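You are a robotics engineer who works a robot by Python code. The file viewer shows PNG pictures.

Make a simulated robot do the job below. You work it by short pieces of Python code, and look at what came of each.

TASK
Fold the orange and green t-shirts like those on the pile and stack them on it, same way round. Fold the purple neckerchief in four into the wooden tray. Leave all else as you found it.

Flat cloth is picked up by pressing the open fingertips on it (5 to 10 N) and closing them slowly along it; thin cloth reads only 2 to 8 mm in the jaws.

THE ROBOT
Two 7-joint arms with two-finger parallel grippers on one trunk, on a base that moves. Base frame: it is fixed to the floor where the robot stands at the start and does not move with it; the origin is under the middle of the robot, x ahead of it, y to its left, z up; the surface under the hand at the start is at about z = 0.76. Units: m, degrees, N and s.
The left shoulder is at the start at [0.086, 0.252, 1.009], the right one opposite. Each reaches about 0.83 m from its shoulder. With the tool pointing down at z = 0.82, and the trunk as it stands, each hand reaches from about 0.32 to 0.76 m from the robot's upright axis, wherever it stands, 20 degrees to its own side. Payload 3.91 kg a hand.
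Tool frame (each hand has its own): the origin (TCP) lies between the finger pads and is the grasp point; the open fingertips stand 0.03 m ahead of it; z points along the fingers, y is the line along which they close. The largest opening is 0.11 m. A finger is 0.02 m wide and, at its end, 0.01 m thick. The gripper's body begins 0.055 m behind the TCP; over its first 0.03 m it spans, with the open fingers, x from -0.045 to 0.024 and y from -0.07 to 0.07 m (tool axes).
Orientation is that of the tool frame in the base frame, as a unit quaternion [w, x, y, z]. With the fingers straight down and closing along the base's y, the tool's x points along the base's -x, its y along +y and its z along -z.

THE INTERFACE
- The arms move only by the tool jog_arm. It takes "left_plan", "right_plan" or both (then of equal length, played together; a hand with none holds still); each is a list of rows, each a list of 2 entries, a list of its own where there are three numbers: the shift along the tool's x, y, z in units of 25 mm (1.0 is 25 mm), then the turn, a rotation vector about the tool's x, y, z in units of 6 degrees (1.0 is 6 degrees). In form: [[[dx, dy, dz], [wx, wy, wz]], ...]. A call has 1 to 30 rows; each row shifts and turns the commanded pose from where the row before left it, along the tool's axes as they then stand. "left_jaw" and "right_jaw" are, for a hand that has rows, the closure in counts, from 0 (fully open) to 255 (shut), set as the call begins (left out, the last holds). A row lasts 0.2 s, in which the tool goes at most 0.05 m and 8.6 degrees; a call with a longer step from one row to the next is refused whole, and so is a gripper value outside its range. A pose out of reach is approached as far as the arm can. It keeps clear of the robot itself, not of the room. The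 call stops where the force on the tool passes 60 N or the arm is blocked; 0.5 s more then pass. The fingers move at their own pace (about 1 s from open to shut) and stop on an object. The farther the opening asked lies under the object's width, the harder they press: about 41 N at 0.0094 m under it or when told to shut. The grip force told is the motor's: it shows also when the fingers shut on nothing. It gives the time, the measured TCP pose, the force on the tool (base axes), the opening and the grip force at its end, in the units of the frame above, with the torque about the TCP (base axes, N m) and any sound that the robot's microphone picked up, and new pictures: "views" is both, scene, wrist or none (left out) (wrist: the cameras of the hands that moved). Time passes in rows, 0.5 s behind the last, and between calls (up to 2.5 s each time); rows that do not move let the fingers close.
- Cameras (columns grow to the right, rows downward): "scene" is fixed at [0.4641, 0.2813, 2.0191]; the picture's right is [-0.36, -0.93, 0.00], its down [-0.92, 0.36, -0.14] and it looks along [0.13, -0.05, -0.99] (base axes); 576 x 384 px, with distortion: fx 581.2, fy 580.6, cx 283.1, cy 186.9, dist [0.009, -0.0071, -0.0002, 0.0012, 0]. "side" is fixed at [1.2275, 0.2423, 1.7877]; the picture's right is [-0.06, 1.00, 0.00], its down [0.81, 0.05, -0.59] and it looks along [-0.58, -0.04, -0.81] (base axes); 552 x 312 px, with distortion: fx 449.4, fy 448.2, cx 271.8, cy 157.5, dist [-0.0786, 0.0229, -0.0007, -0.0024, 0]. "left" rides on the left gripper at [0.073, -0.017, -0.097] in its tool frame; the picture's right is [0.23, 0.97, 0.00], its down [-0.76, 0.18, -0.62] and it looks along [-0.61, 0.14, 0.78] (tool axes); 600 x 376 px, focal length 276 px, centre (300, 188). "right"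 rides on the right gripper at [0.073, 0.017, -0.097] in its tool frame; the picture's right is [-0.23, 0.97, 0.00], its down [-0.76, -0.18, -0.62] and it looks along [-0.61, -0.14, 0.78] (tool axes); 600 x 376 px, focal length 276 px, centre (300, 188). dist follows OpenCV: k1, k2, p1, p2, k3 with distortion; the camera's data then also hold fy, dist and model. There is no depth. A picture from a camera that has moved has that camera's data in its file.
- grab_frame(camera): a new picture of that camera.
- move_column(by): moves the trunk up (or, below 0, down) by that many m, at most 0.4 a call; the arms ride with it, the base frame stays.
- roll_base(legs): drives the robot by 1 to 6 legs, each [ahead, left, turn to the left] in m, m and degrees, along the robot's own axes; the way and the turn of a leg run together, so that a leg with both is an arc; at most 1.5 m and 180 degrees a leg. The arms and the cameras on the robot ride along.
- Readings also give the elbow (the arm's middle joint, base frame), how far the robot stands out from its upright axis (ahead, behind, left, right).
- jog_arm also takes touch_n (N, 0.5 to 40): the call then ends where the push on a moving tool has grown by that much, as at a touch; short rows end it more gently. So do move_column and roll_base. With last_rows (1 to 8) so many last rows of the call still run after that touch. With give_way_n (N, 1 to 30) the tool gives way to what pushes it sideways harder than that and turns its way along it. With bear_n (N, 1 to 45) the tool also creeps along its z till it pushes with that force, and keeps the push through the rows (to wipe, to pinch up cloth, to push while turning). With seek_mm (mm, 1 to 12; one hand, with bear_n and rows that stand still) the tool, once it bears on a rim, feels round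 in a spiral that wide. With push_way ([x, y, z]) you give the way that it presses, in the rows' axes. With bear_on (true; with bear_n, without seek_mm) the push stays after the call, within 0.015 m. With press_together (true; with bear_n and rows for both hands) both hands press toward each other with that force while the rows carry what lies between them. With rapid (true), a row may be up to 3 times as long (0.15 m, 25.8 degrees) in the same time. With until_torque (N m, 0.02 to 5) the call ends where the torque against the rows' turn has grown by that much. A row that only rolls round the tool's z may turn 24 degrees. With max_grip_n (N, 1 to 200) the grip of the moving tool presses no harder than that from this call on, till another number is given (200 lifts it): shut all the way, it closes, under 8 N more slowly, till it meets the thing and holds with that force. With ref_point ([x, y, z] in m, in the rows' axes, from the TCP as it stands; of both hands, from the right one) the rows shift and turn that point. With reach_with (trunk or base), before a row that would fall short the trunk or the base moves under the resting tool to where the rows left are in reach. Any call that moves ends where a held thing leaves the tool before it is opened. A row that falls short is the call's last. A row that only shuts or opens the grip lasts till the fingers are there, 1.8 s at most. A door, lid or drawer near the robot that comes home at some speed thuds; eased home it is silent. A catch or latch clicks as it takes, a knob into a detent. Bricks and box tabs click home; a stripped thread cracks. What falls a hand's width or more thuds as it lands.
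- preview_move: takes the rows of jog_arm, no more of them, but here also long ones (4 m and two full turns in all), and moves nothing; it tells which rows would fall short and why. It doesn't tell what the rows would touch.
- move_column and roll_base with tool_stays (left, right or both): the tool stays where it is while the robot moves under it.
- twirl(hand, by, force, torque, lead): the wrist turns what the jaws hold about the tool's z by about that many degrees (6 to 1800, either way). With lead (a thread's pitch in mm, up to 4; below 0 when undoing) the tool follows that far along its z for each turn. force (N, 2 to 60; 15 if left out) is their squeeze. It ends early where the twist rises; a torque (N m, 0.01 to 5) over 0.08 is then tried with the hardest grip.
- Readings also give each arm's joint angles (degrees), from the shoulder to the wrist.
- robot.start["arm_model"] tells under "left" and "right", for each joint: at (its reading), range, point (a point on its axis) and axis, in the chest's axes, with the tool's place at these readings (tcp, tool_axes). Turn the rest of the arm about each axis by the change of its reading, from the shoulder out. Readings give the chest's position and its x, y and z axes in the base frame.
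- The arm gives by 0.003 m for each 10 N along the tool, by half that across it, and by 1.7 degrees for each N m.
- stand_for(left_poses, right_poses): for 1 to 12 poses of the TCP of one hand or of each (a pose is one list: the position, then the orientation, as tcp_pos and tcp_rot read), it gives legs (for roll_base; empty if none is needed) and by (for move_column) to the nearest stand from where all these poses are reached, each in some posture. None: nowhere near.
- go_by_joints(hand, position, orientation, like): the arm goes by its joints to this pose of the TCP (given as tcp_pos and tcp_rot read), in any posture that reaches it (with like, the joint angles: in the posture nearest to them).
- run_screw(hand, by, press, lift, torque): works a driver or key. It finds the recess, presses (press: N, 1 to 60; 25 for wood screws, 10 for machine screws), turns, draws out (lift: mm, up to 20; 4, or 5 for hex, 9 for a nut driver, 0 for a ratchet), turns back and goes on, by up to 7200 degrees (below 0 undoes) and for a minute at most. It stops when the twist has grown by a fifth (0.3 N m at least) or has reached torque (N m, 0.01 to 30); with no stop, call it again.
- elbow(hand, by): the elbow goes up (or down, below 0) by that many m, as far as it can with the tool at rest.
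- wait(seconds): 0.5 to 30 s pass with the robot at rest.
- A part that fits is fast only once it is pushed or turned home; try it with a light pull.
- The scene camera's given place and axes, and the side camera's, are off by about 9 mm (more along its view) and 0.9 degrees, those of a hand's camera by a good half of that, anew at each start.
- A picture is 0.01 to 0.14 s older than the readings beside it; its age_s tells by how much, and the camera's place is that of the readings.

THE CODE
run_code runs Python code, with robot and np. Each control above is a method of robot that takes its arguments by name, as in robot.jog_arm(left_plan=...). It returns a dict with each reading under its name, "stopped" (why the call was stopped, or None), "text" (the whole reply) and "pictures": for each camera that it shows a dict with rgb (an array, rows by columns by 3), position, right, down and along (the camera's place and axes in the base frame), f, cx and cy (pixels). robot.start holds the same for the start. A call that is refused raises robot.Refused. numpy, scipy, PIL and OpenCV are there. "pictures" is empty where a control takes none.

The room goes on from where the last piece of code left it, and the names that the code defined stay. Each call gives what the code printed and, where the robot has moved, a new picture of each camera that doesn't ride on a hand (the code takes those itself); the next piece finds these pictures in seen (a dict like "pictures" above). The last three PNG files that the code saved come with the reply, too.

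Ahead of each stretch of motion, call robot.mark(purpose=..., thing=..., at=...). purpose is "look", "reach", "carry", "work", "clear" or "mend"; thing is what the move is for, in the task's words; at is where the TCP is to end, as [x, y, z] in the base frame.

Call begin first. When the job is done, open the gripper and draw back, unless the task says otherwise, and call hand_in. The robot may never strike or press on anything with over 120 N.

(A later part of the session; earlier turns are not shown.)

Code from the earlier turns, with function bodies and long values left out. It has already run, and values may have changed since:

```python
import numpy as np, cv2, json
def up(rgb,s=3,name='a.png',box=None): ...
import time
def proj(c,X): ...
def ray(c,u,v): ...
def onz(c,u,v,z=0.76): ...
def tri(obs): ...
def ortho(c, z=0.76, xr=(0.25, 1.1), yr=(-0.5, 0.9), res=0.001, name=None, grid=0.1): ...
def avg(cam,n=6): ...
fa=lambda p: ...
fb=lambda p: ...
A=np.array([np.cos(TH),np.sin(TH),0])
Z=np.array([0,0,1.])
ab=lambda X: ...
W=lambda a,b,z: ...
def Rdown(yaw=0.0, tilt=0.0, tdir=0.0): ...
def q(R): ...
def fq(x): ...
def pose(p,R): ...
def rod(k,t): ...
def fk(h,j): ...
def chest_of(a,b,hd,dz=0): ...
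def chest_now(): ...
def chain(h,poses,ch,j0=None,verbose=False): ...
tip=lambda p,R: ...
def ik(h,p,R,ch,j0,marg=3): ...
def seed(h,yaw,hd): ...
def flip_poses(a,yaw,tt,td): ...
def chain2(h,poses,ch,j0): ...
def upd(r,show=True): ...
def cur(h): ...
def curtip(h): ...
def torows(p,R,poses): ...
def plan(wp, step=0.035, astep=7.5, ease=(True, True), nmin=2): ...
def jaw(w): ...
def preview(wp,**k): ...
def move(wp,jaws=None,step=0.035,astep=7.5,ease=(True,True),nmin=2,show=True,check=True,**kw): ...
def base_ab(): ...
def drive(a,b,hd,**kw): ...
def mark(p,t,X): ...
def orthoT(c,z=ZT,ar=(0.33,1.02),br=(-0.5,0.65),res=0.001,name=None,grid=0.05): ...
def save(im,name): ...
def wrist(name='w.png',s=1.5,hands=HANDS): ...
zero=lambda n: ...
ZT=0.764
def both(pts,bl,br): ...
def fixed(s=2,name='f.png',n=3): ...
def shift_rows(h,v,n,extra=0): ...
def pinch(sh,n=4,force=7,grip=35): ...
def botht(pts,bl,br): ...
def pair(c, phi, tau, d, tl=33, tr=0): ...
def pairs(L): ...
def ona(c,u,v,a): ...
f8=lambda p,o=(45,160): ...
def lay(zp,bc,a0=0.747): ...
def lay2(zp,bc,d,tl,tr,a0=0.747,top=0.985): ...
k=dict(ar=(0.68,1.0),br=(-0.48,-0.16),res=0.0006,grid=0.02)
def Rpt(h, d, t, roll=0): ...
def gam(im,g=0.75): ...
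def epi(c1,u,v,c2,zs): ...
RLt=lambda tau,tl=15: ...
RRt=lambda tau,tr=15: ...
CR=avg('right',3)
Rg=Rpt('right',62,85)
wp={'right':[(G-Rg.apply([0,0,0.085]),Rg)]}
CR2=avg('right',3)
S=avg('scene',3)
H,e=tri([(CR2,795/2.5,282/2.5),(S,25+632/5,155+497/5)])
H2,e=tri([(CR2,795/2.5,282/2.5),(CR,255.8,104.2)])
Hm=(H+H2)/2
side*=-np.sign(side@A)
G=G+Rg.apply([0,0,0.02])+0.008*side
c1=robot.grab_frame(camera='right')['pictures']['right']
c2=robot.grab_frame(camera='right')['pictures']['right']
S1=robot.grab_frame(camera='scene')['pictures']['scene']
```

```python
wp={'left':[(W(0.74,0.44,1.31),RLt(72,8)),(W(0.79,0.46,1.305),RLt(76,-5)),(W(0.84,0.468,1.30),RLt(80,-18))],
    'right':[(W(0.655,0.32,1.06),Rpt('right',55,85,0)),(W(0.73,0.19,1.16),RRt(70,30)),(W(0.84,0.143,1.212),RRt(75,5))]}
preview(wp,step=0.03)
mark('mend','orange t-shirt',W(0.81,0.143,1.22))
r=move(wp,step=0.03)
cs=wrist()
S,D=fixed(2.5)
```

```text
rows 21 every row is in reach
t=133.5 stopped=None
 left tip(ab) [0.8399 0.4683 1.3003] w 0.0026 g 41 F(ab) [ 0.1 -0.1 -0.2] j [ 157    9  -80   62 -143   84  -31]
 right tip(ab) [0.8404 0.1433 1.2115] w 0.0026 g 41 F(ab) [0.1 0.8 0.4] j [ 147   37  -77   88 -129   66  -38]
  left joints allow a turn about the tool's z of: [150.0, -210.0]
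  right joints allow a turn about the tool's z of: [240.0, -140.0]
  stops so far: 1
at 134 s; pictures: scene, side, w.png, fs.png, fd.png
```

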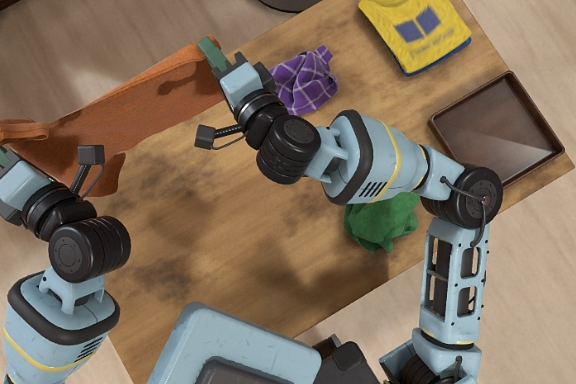

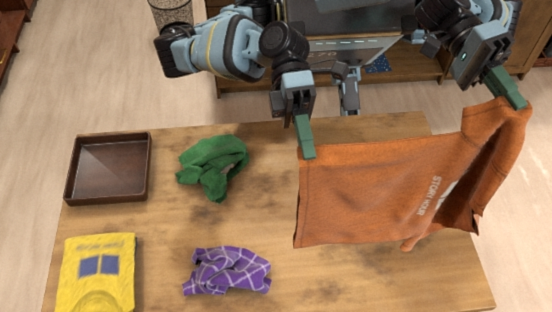

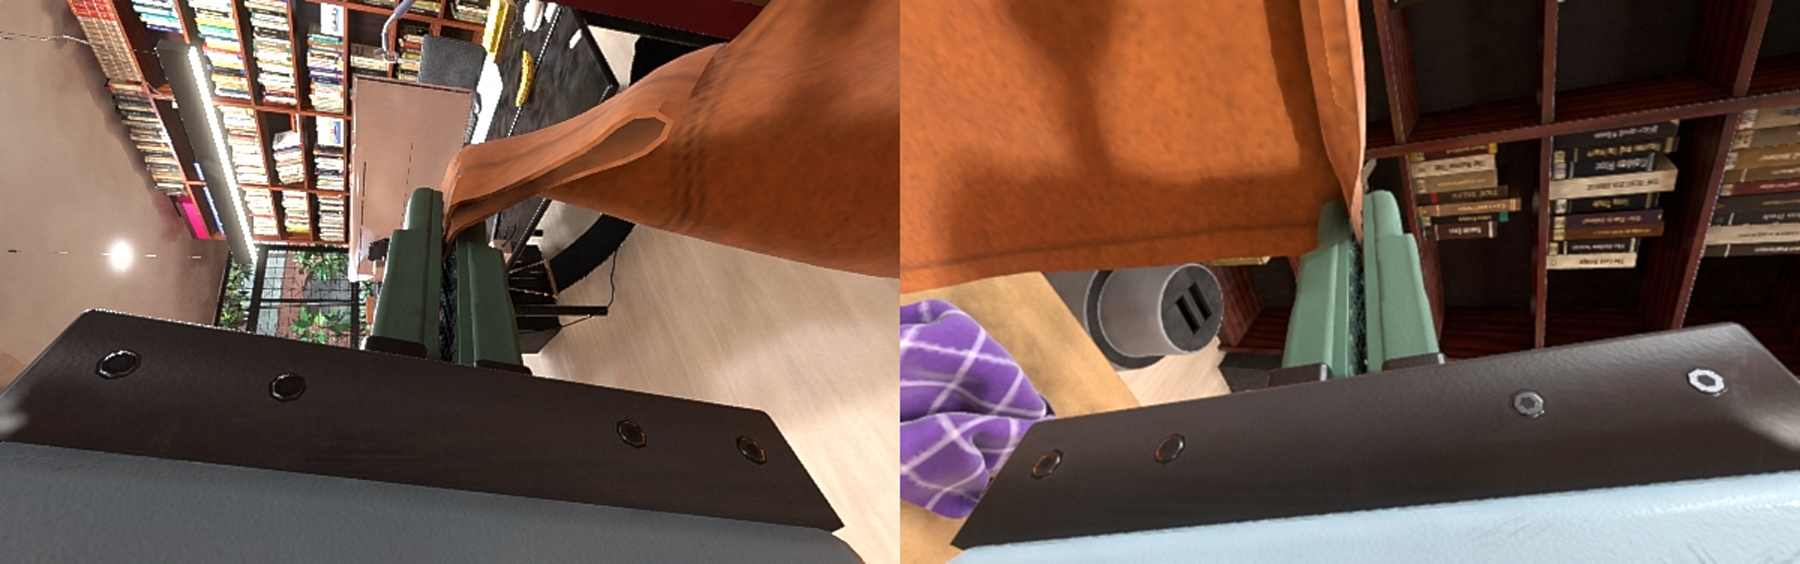

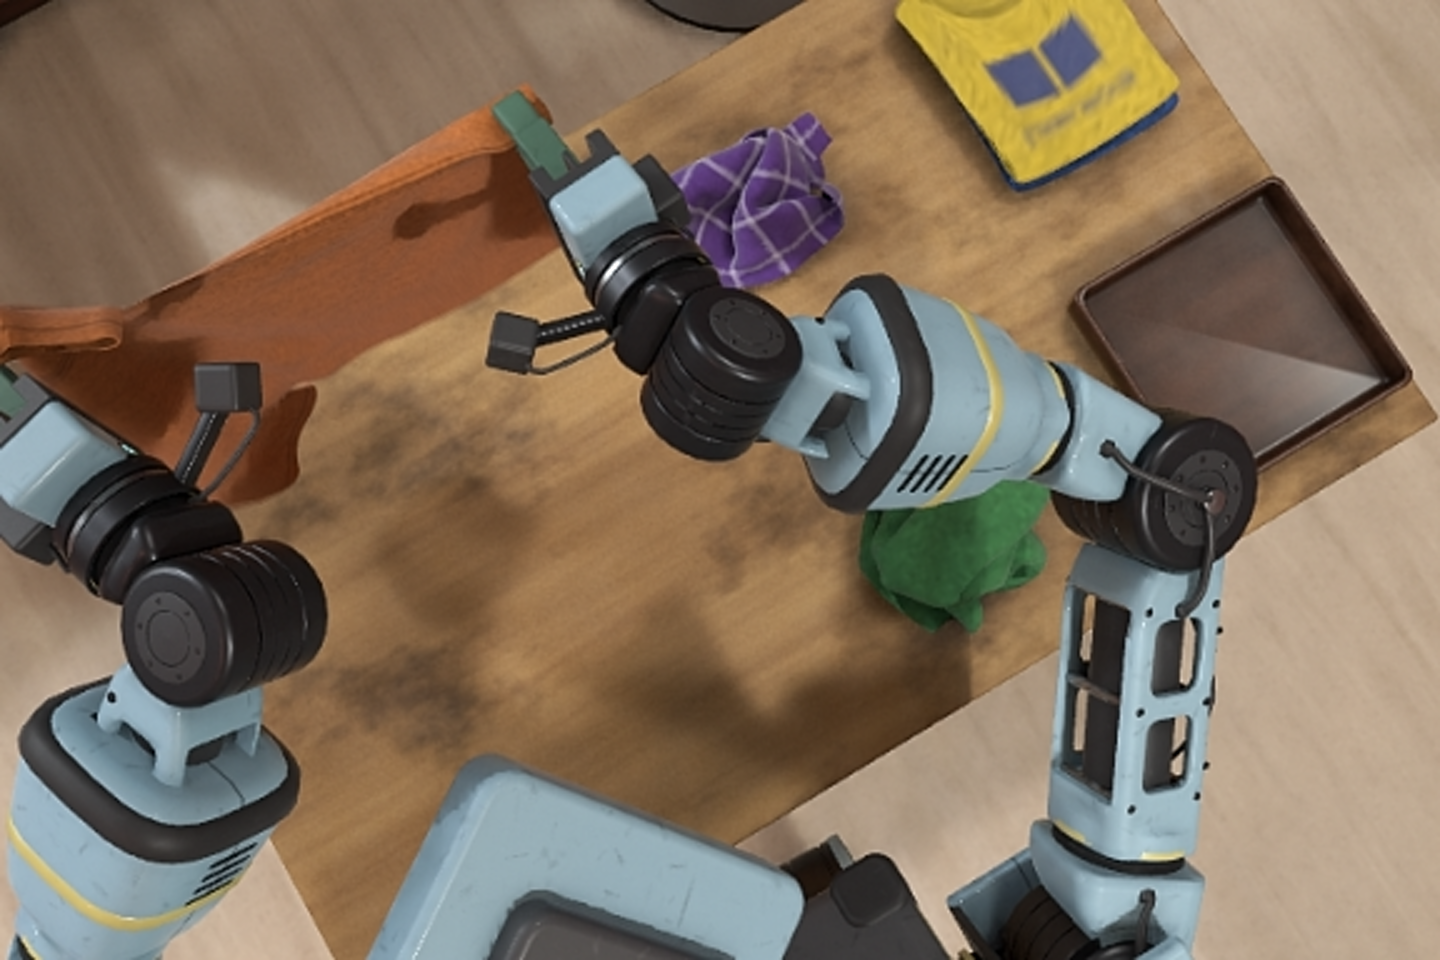

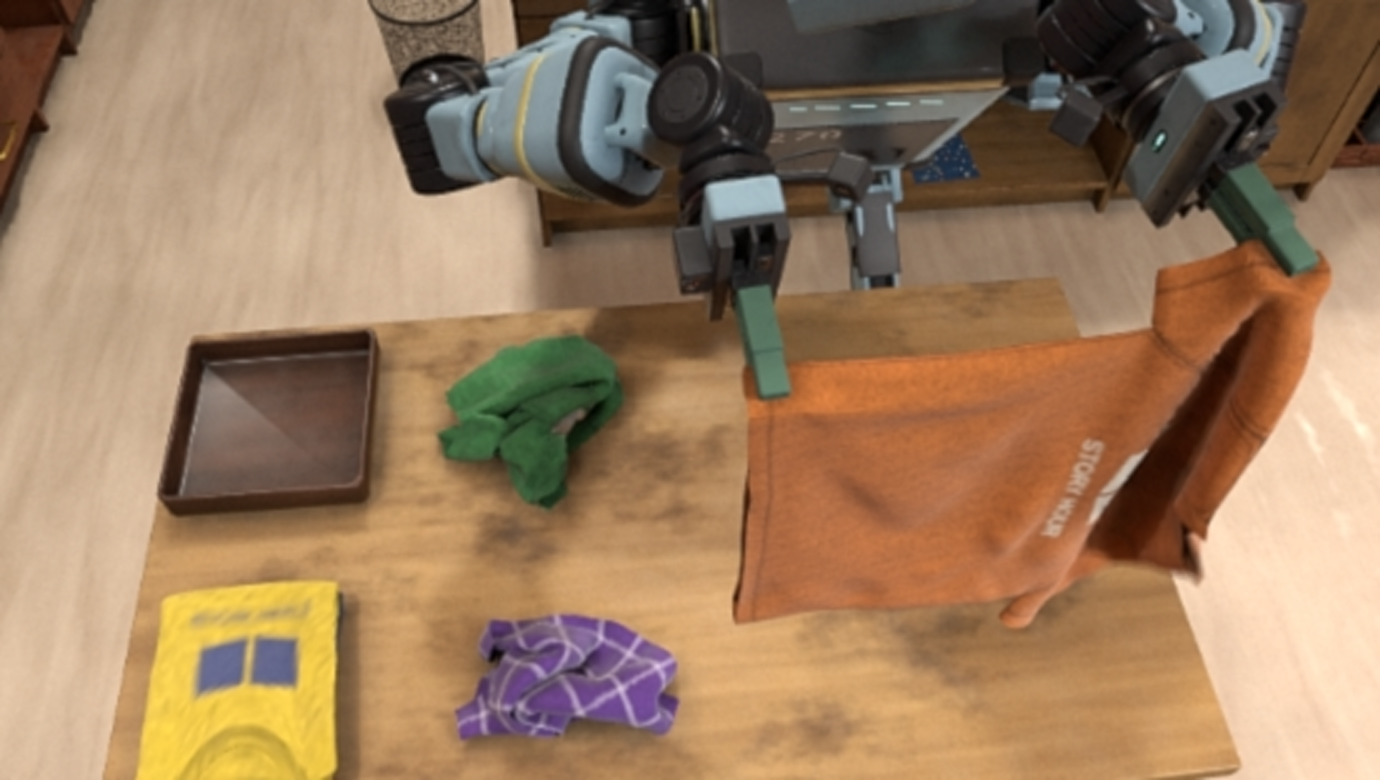

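```python
wp={'left':[(W(0.93,0.455,1.292),RLt(88,-25))],'right':[(W(0.93,0.122,1.255),RRt(84,0))]}
preview(wp,step=0.02)
mark('mend','orange t-shirt',W(0.90,0.122,1.26))
r=move(wp,step=0.02)
time.sleep(1.5)
cs=wrist()
S,D=fixed(2.5)
```

```text
rows 7 left hand would fall short: row 6, 7 (row 6: the arm would meet the robot's body; short by 0.008 m and 1.0 degrees; the last pose is in reach with the trunk moved by 0.1 m; with reach_with the robot looks for a place from which the rows are in reach)
Traceback (most recent call last):
  File "code45", line 5, in <module>
    r=move(wp,step=0.02)
  File "code9", line 54, in move
    if 'would fall short' in t: raise RuntimeError('NOT MOVED (part %d): '%(i//m)+t)
                                ^^^^^^^^^^^^^^^^^^^^^^^^^^^^^^^^^^^^^^^^^^^^^^^^^^^^
RuntimeError: NOT MOVED (part 0): left hand would fall short: row 6, 7 (row 6: the arm would meet the robot's body; short by 0.008 m and 1.0 degrees; the last pose is in reach with the trunk moved by 0.1 m; with reach_with the robot looks for a place from which the rows are in reach)
at 137 s; pictures: scene, side
```

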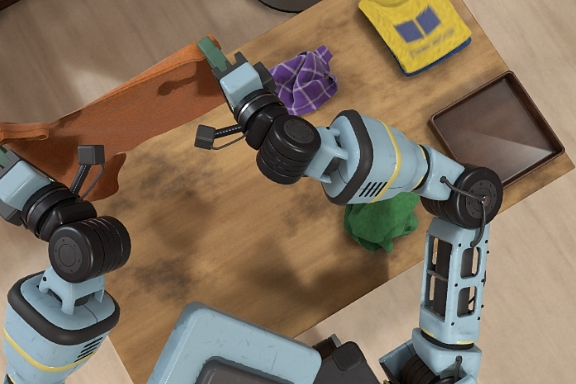

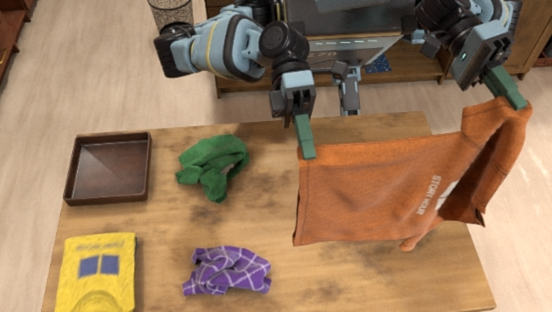

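```python
wp={'left':[(W(0.93,0.462,1.292),RLt(90,-12))],'right':[(W(0.93,0.129,1.255),RRt(84,0))]}
r=move(wp,step=0.02)
time.sleep(1.5)
cs=wrist()
S,D=fixed(2.5)
def laypath(aL,b0=0.14,end=(10,20)):
    # aL: where the cuff hand ends; the hem hand ends 0.09 farther
    L=[];R=[]
    for h,dz,tl,tr,off in ((0.44,0.045,78,74,0.0),(0.33,0.07,60,55,0.005),(0.2,0.085,42,40,0.005),(0.10,0.088,25,end[1],0.0)):
        L.append((W(aL+h+off,b0+0.326,ZT+h),RLt(tl,-8)));R.append((W(aL+h+off,b0,ZT+h-dz),RRt(tr,5)))
    L.append((W(aL,b0+0.326,ZT+0.012),RLt(end[0],-5)));R.append((W(aL+0.088,b0,ZT+0.011),RRt(end[1],5)))
    return {'left':L,'right':R}
for e in ((0,15),(10,20),(20,25)): preview(laypath(0.455,end=e),step=0.026)
```

```text
t=139.4 stopped=None
 left tip(ab) [0.9303 0.4606 1.2909] w 0.0026 g 41 F(ab) [-0.2 -0.4  0. ] j [ 151    4  -83   44 -152   59  -28]
 right tip(ab) [0.9301 0.1291 1.2554] w 0.0026 g 41 F(ab) [-0.2  0.5  0.3] j [ 146   26  -77   62 -138   52  -43]
  left joints allow a turn about the tool's z of: [160.0, -200.0]
  right joints allow a turn about the tool's z of: [240.0, -150.0]
  stops so far: 1
rows 30 every row is in reach
rows 30 every row is in reach
rows 30 left hand would fall short: row 28, 29, 30 (row 28: joint 4 at its end (1 is at the shoulder); short by 0.01 m and 0.0 degrees; the last pose is in reach with the trunk moved by 0.1 m; with reach_with the robot looks for a place from which the rows are in reach)
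at 142 s; pictures: scene, side, w.png, fs.png, fd.png
```

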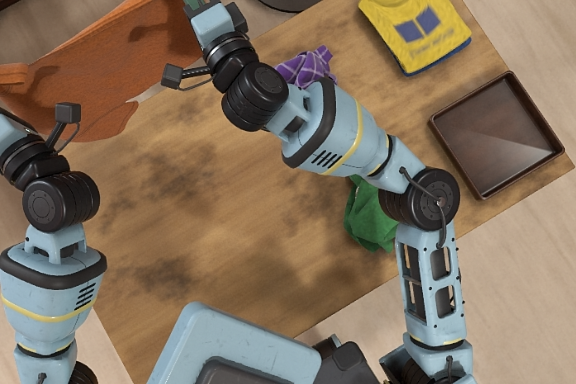

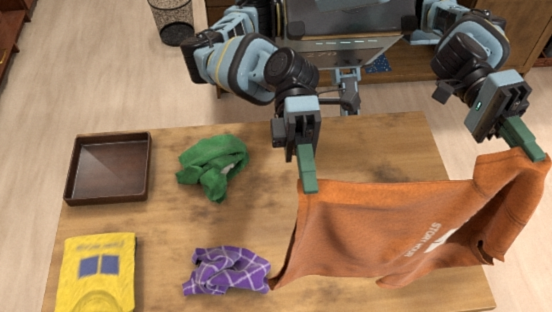

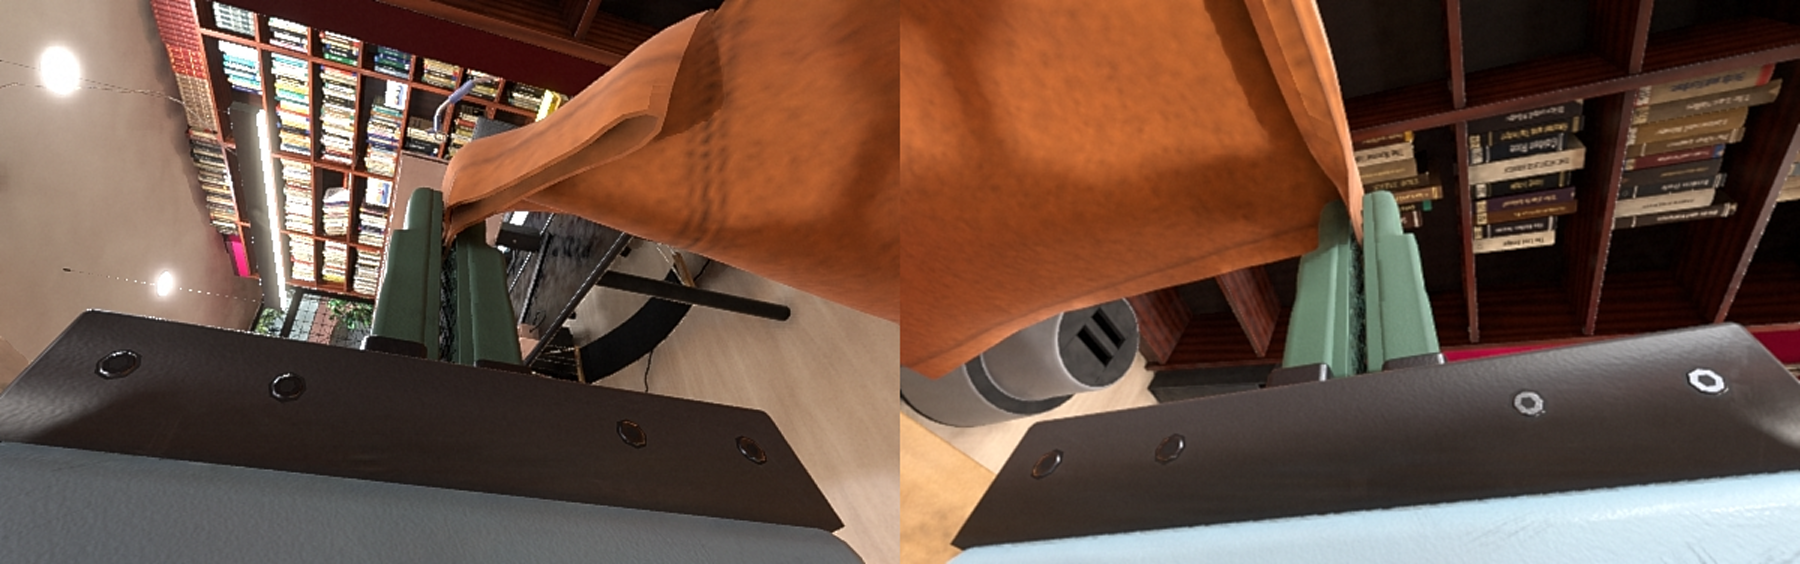

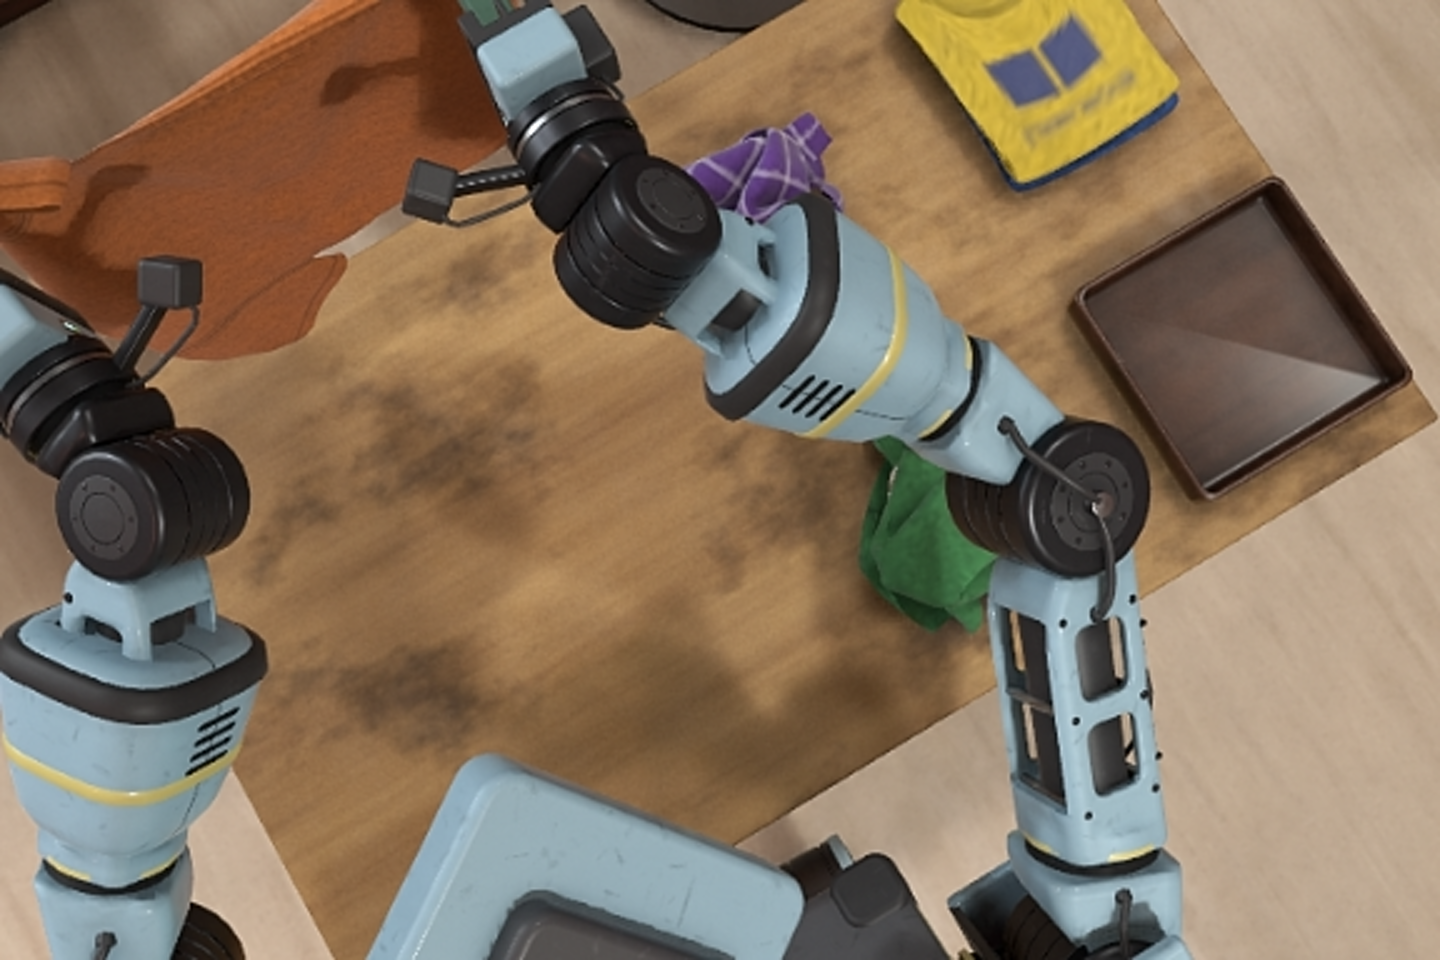

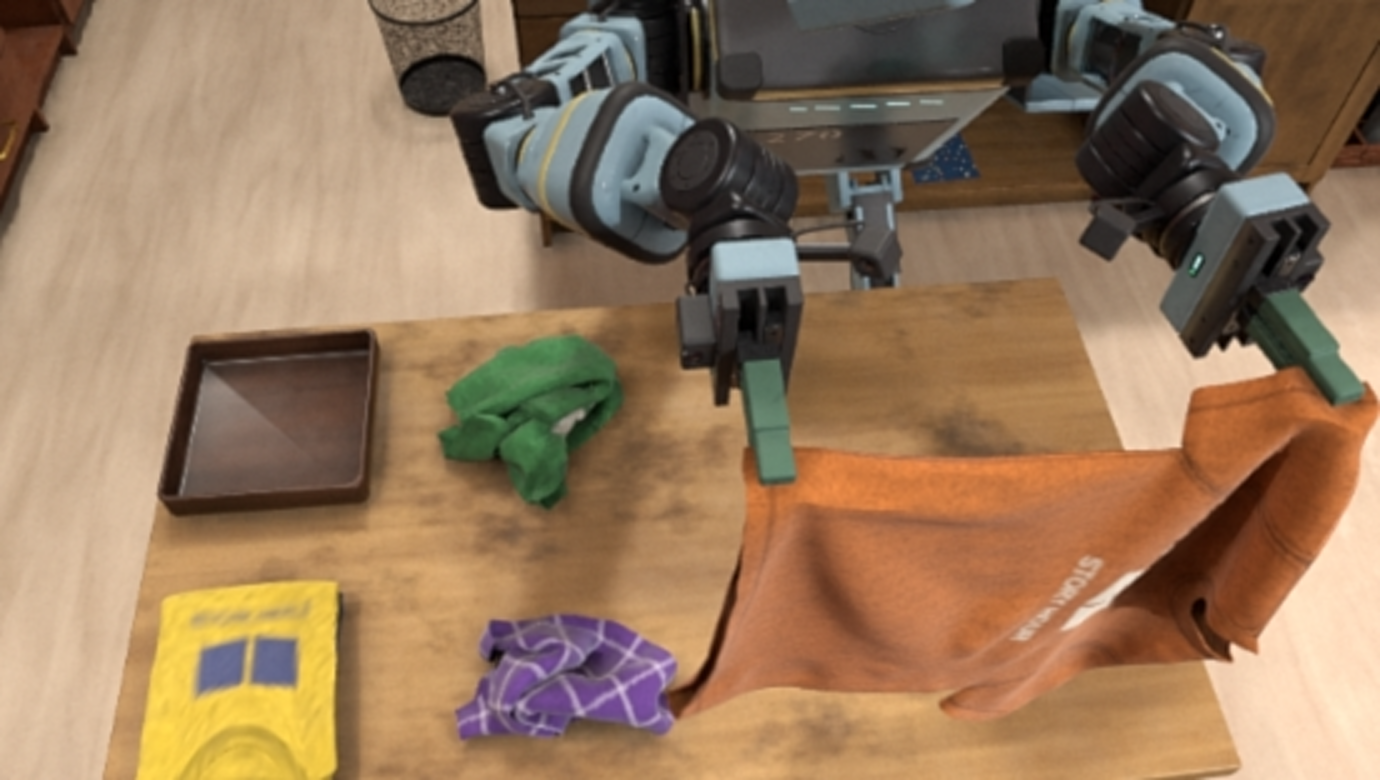

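```python
mark('mend','orange t-shirt',W(0.45,0.474,ZT+0.04))
r=move(laypath(0.452,b0=0.148,end=(10,20)),step=0.026)
cs=wrist()
S,D=fixed(2.5)
```

```text
t=148.6 stopped=None
 left tip(ab) [0.4506 0.4755 0.7781] w 0.0026 g 41 F(ab) [ 0.2 -0.   0.5] j [ 126   34  -95  144 -100   95   20]
 right tip(ab) [0.5391 0.1504 0.7768] w 0.0026 g 41 F(ab) [-0.1  0.5  0.4] j [ 120   57  -91  141 -115   82   -4]
  left joints allow a turn about the tool's z of: [190.0, -150.0]
  right joints allow a turn about the tool's z of: [180.0, -170.0]
  stops so far: 1
at 149 s; pictures: scene, side, w.png, fs.png, fd.png
```

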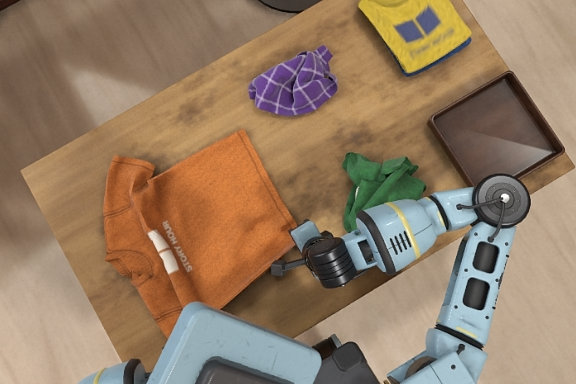

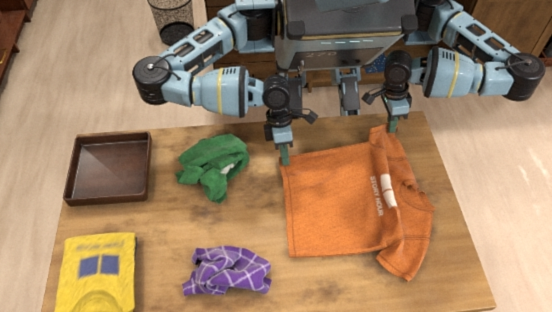

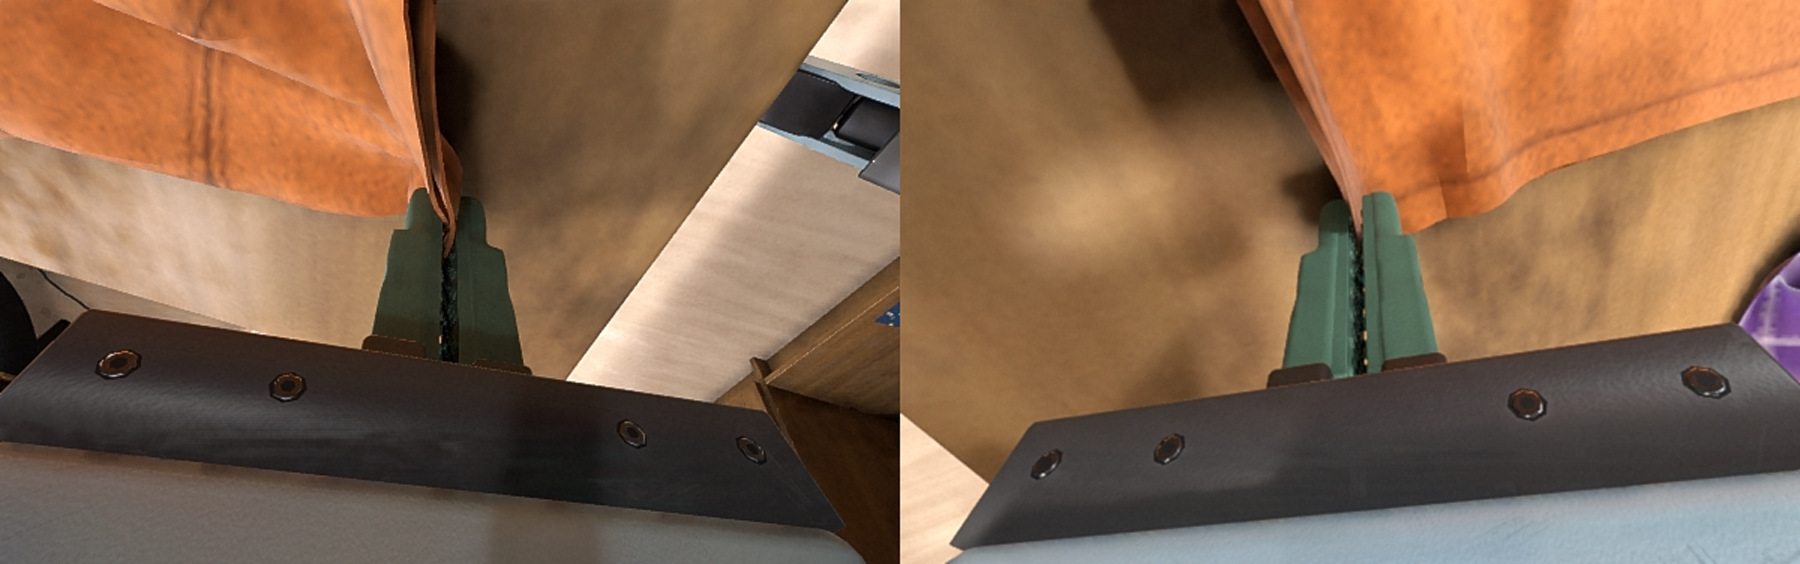

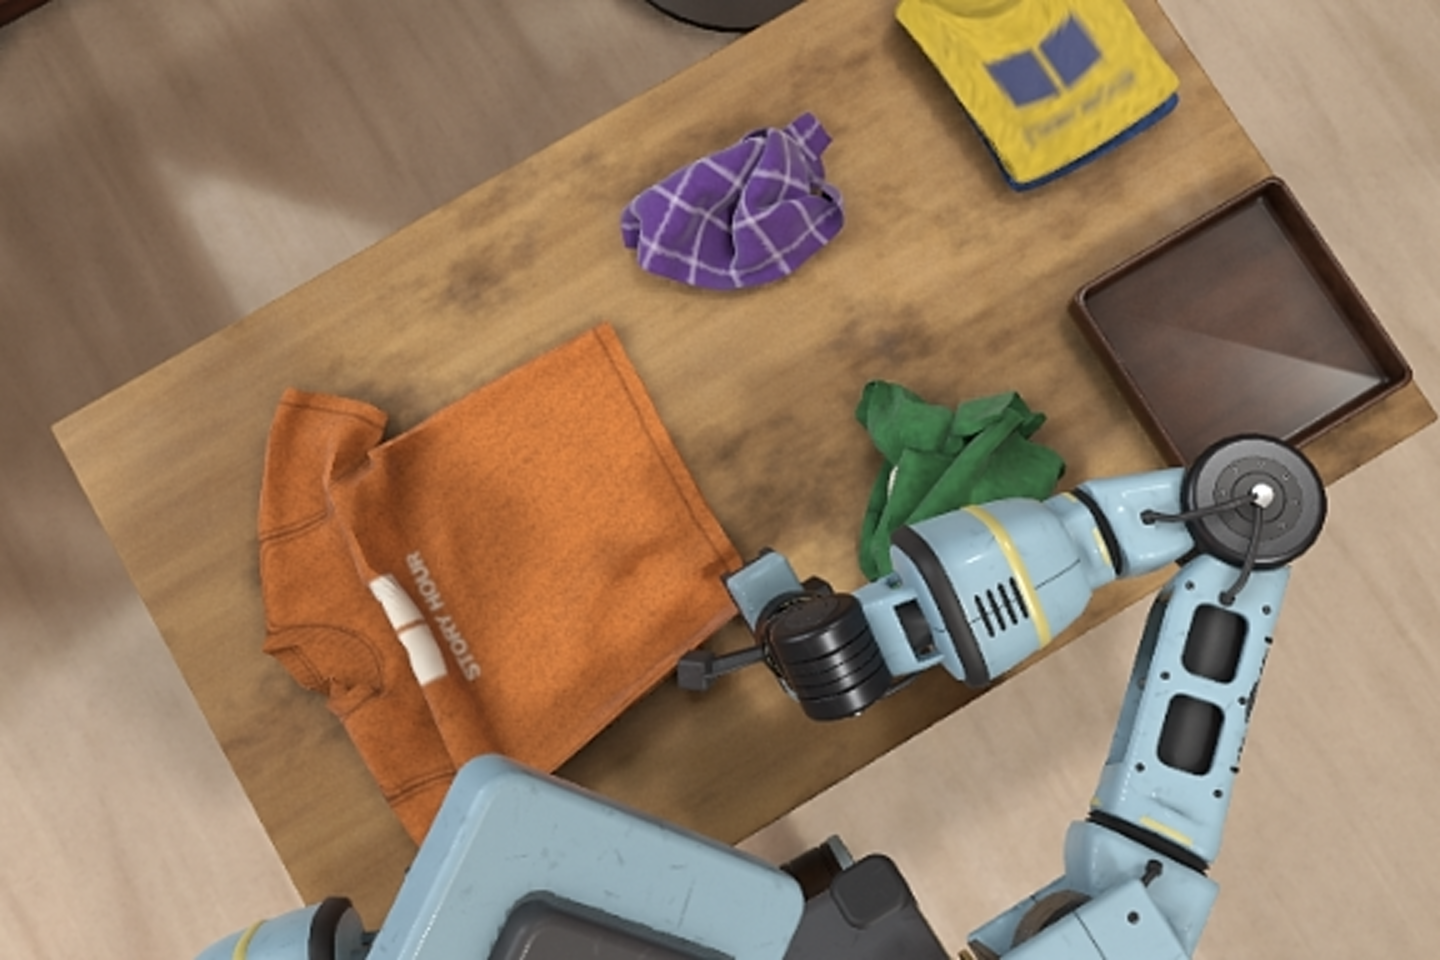

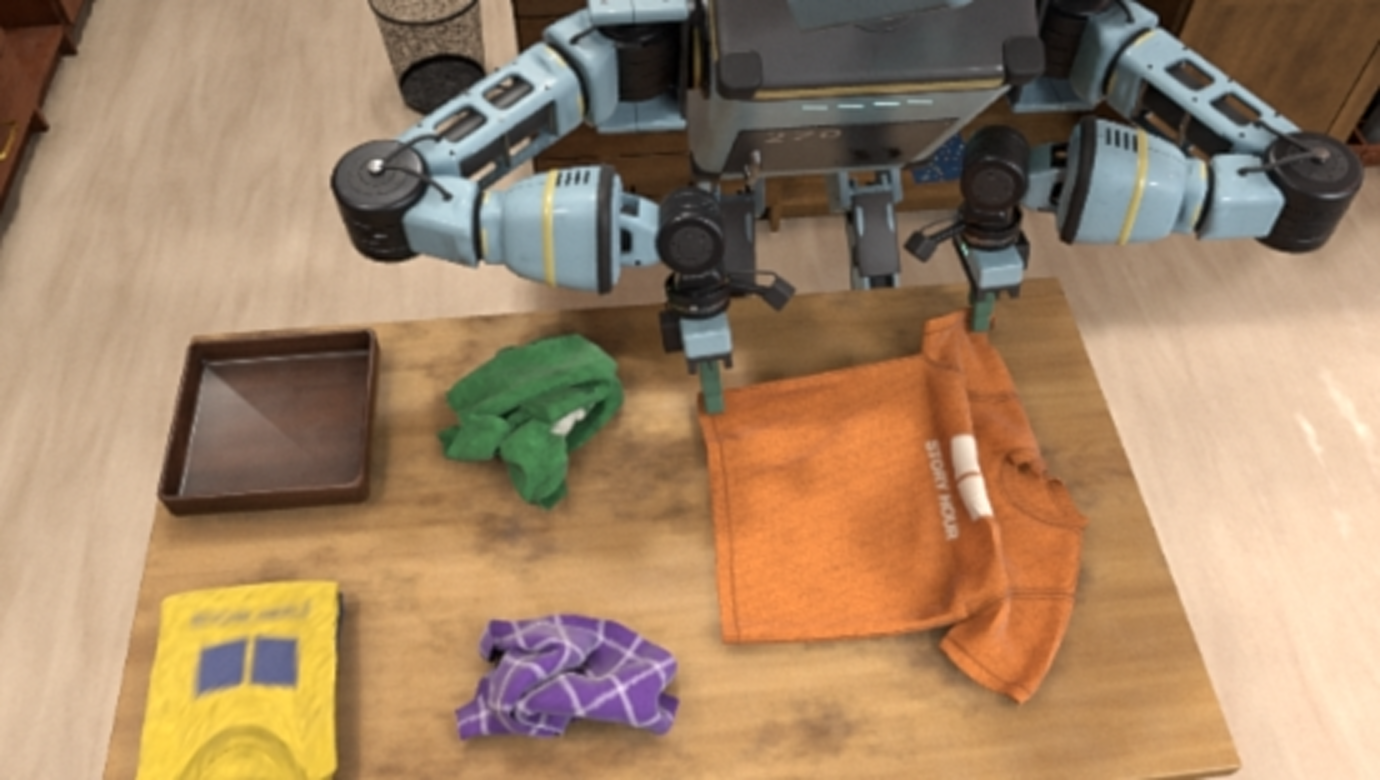

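```python
mark('clear','orange t-shirt',W(0.44,0.474,ZT+0.08))
pl,Rl=ab(curtip('left')),cur('left')[1];pr,Rr=ab(curtip('right')),cur('right')[1]
r=move({'left':[(W(pl[0]-0.008,pl[1],pl[2]+0.002),Rl)],'right':[(W(pr[0]-0.015,pr[1],pr[2]+0.002),Rr)]},jaws={'left':0.04,'right':0.04},nmin=3,show=False)
r=move({'left':[(W(0.45,0.48,ZT+0.06),Rdown(90,6,0)),(W(0.60,0.49,ZT+0.08),Rdown(90))],'right':[(W(0.53,0.15,ZT+0.06),Rdown(-90,12,0)),(W(0.63,0.145,ZT+0.08),Rdown(-90))]},step=0.03)
cs=wrist();S,D=fixed(2.5)
k=dict(ar=(0.38,0.95),br=(0.08,0.62),res=0.0006,grid=0.02)
save(np.hstack([orthoT(S,0.76,**k),orthoT(D,0.76,**k)]),'o.png')
```

```text
Traceback (most recent call last):
  File "code48", line 4, in <module>
    r=move({'left':[(W(pl[0]-0.008,pl[1],pl[2]+0.002),Rl)],'right':[(W(pr[0]-0.015,pr[1],pr[2]+0.002),Rr)]},jaws={'left':0.04,'right':0.04},nmin=3,show=False)
  File "code9", line 54, in move
    if 'would fall short' in t: raise RuntimeError('NOT MOVED (part %d): '%(i//m)+t)
                                ^^^^^^^^^^^^^^^^^^^^^^^^^^^^^^^^^^^^^^^^^^^^^^^^^^^^
RuntimeError: NOT MOVED (part 0): left hand would fall short: row 2 (row 2: joint 4 at its end (1 is at the shoulder); short by 0.003 m and 0.0 degrees; the last pose is in reach with the trunk moved by 0.05 m; with reach_with the robot looks for a place from which the rows are in reach)
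at 149 s; pictures: scene, side
```

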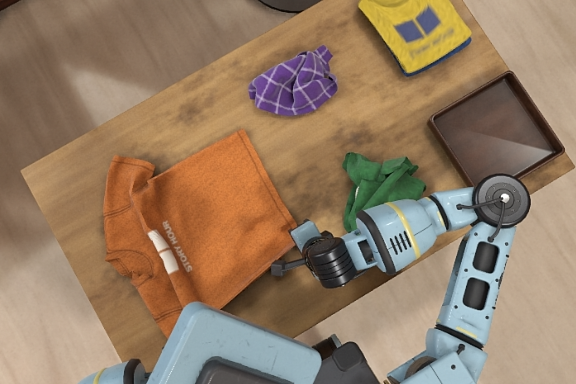

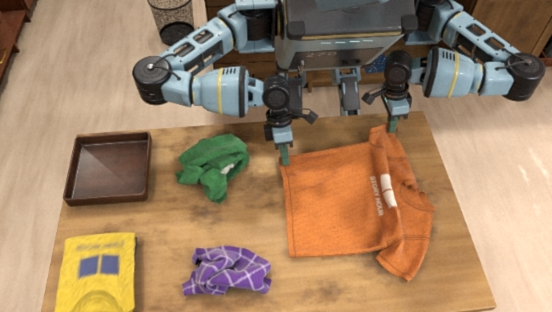

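```python
r=move({'left':[(W(pl[0]-0.008,pl[1]+0.004,pl[2]+0.002),RLt(2,-3))],'right':[(W(pr[0]-0.015,pr[1],pr[2]+0.002),Rr)]},jaws={'left':0.04,'right':0.04},nmin=3,show=False)
r=move({'left':[(W(0.45,0.485,ZT+0.06),Rdown(90)),(W(0.60,0.49,ZT+0.08),Rdown(90))],'right':[(W(0.53,0.15,ZT+0.06),Rdown(-90,12,0)),(W(0.63,0.145,ZT+0.08),Rdown(-90))]},step=0.03)
cs=wrist();S,D=fixed(2.5)
k=dict(ar=(0.38,0.95),br=(0.08,0.62),res=0.0006,grid=0.02)
save(np.hstack([orthoT(S,0.76,**k),orthoT(D,0.76,**k)]),'o.png')
```

```text
t=152.1 stopped=None
 left tip(ab) [0.6    0.4905 0.8434] w 0.0405 g 0 F(ab) [-0.6  0.3  0.3] j [130  37 -86 109 -85  95 -18]
 right tip(ab) [0.6283 0.1461 0.8441] w 0.0405 g 0 F(ab) [-0.1 -0.3 -0.2] j [129  43 -86 105 -86  96 -27]
  left joints allow a turn about the tool's z of: [150.0, -190.0]
  right joints allow a turn about the tool's z of: [200.0, -140.0]
  stops so far: 1
at 152 s; pictures: scene, side, fs.png, fd.png, o.png
```

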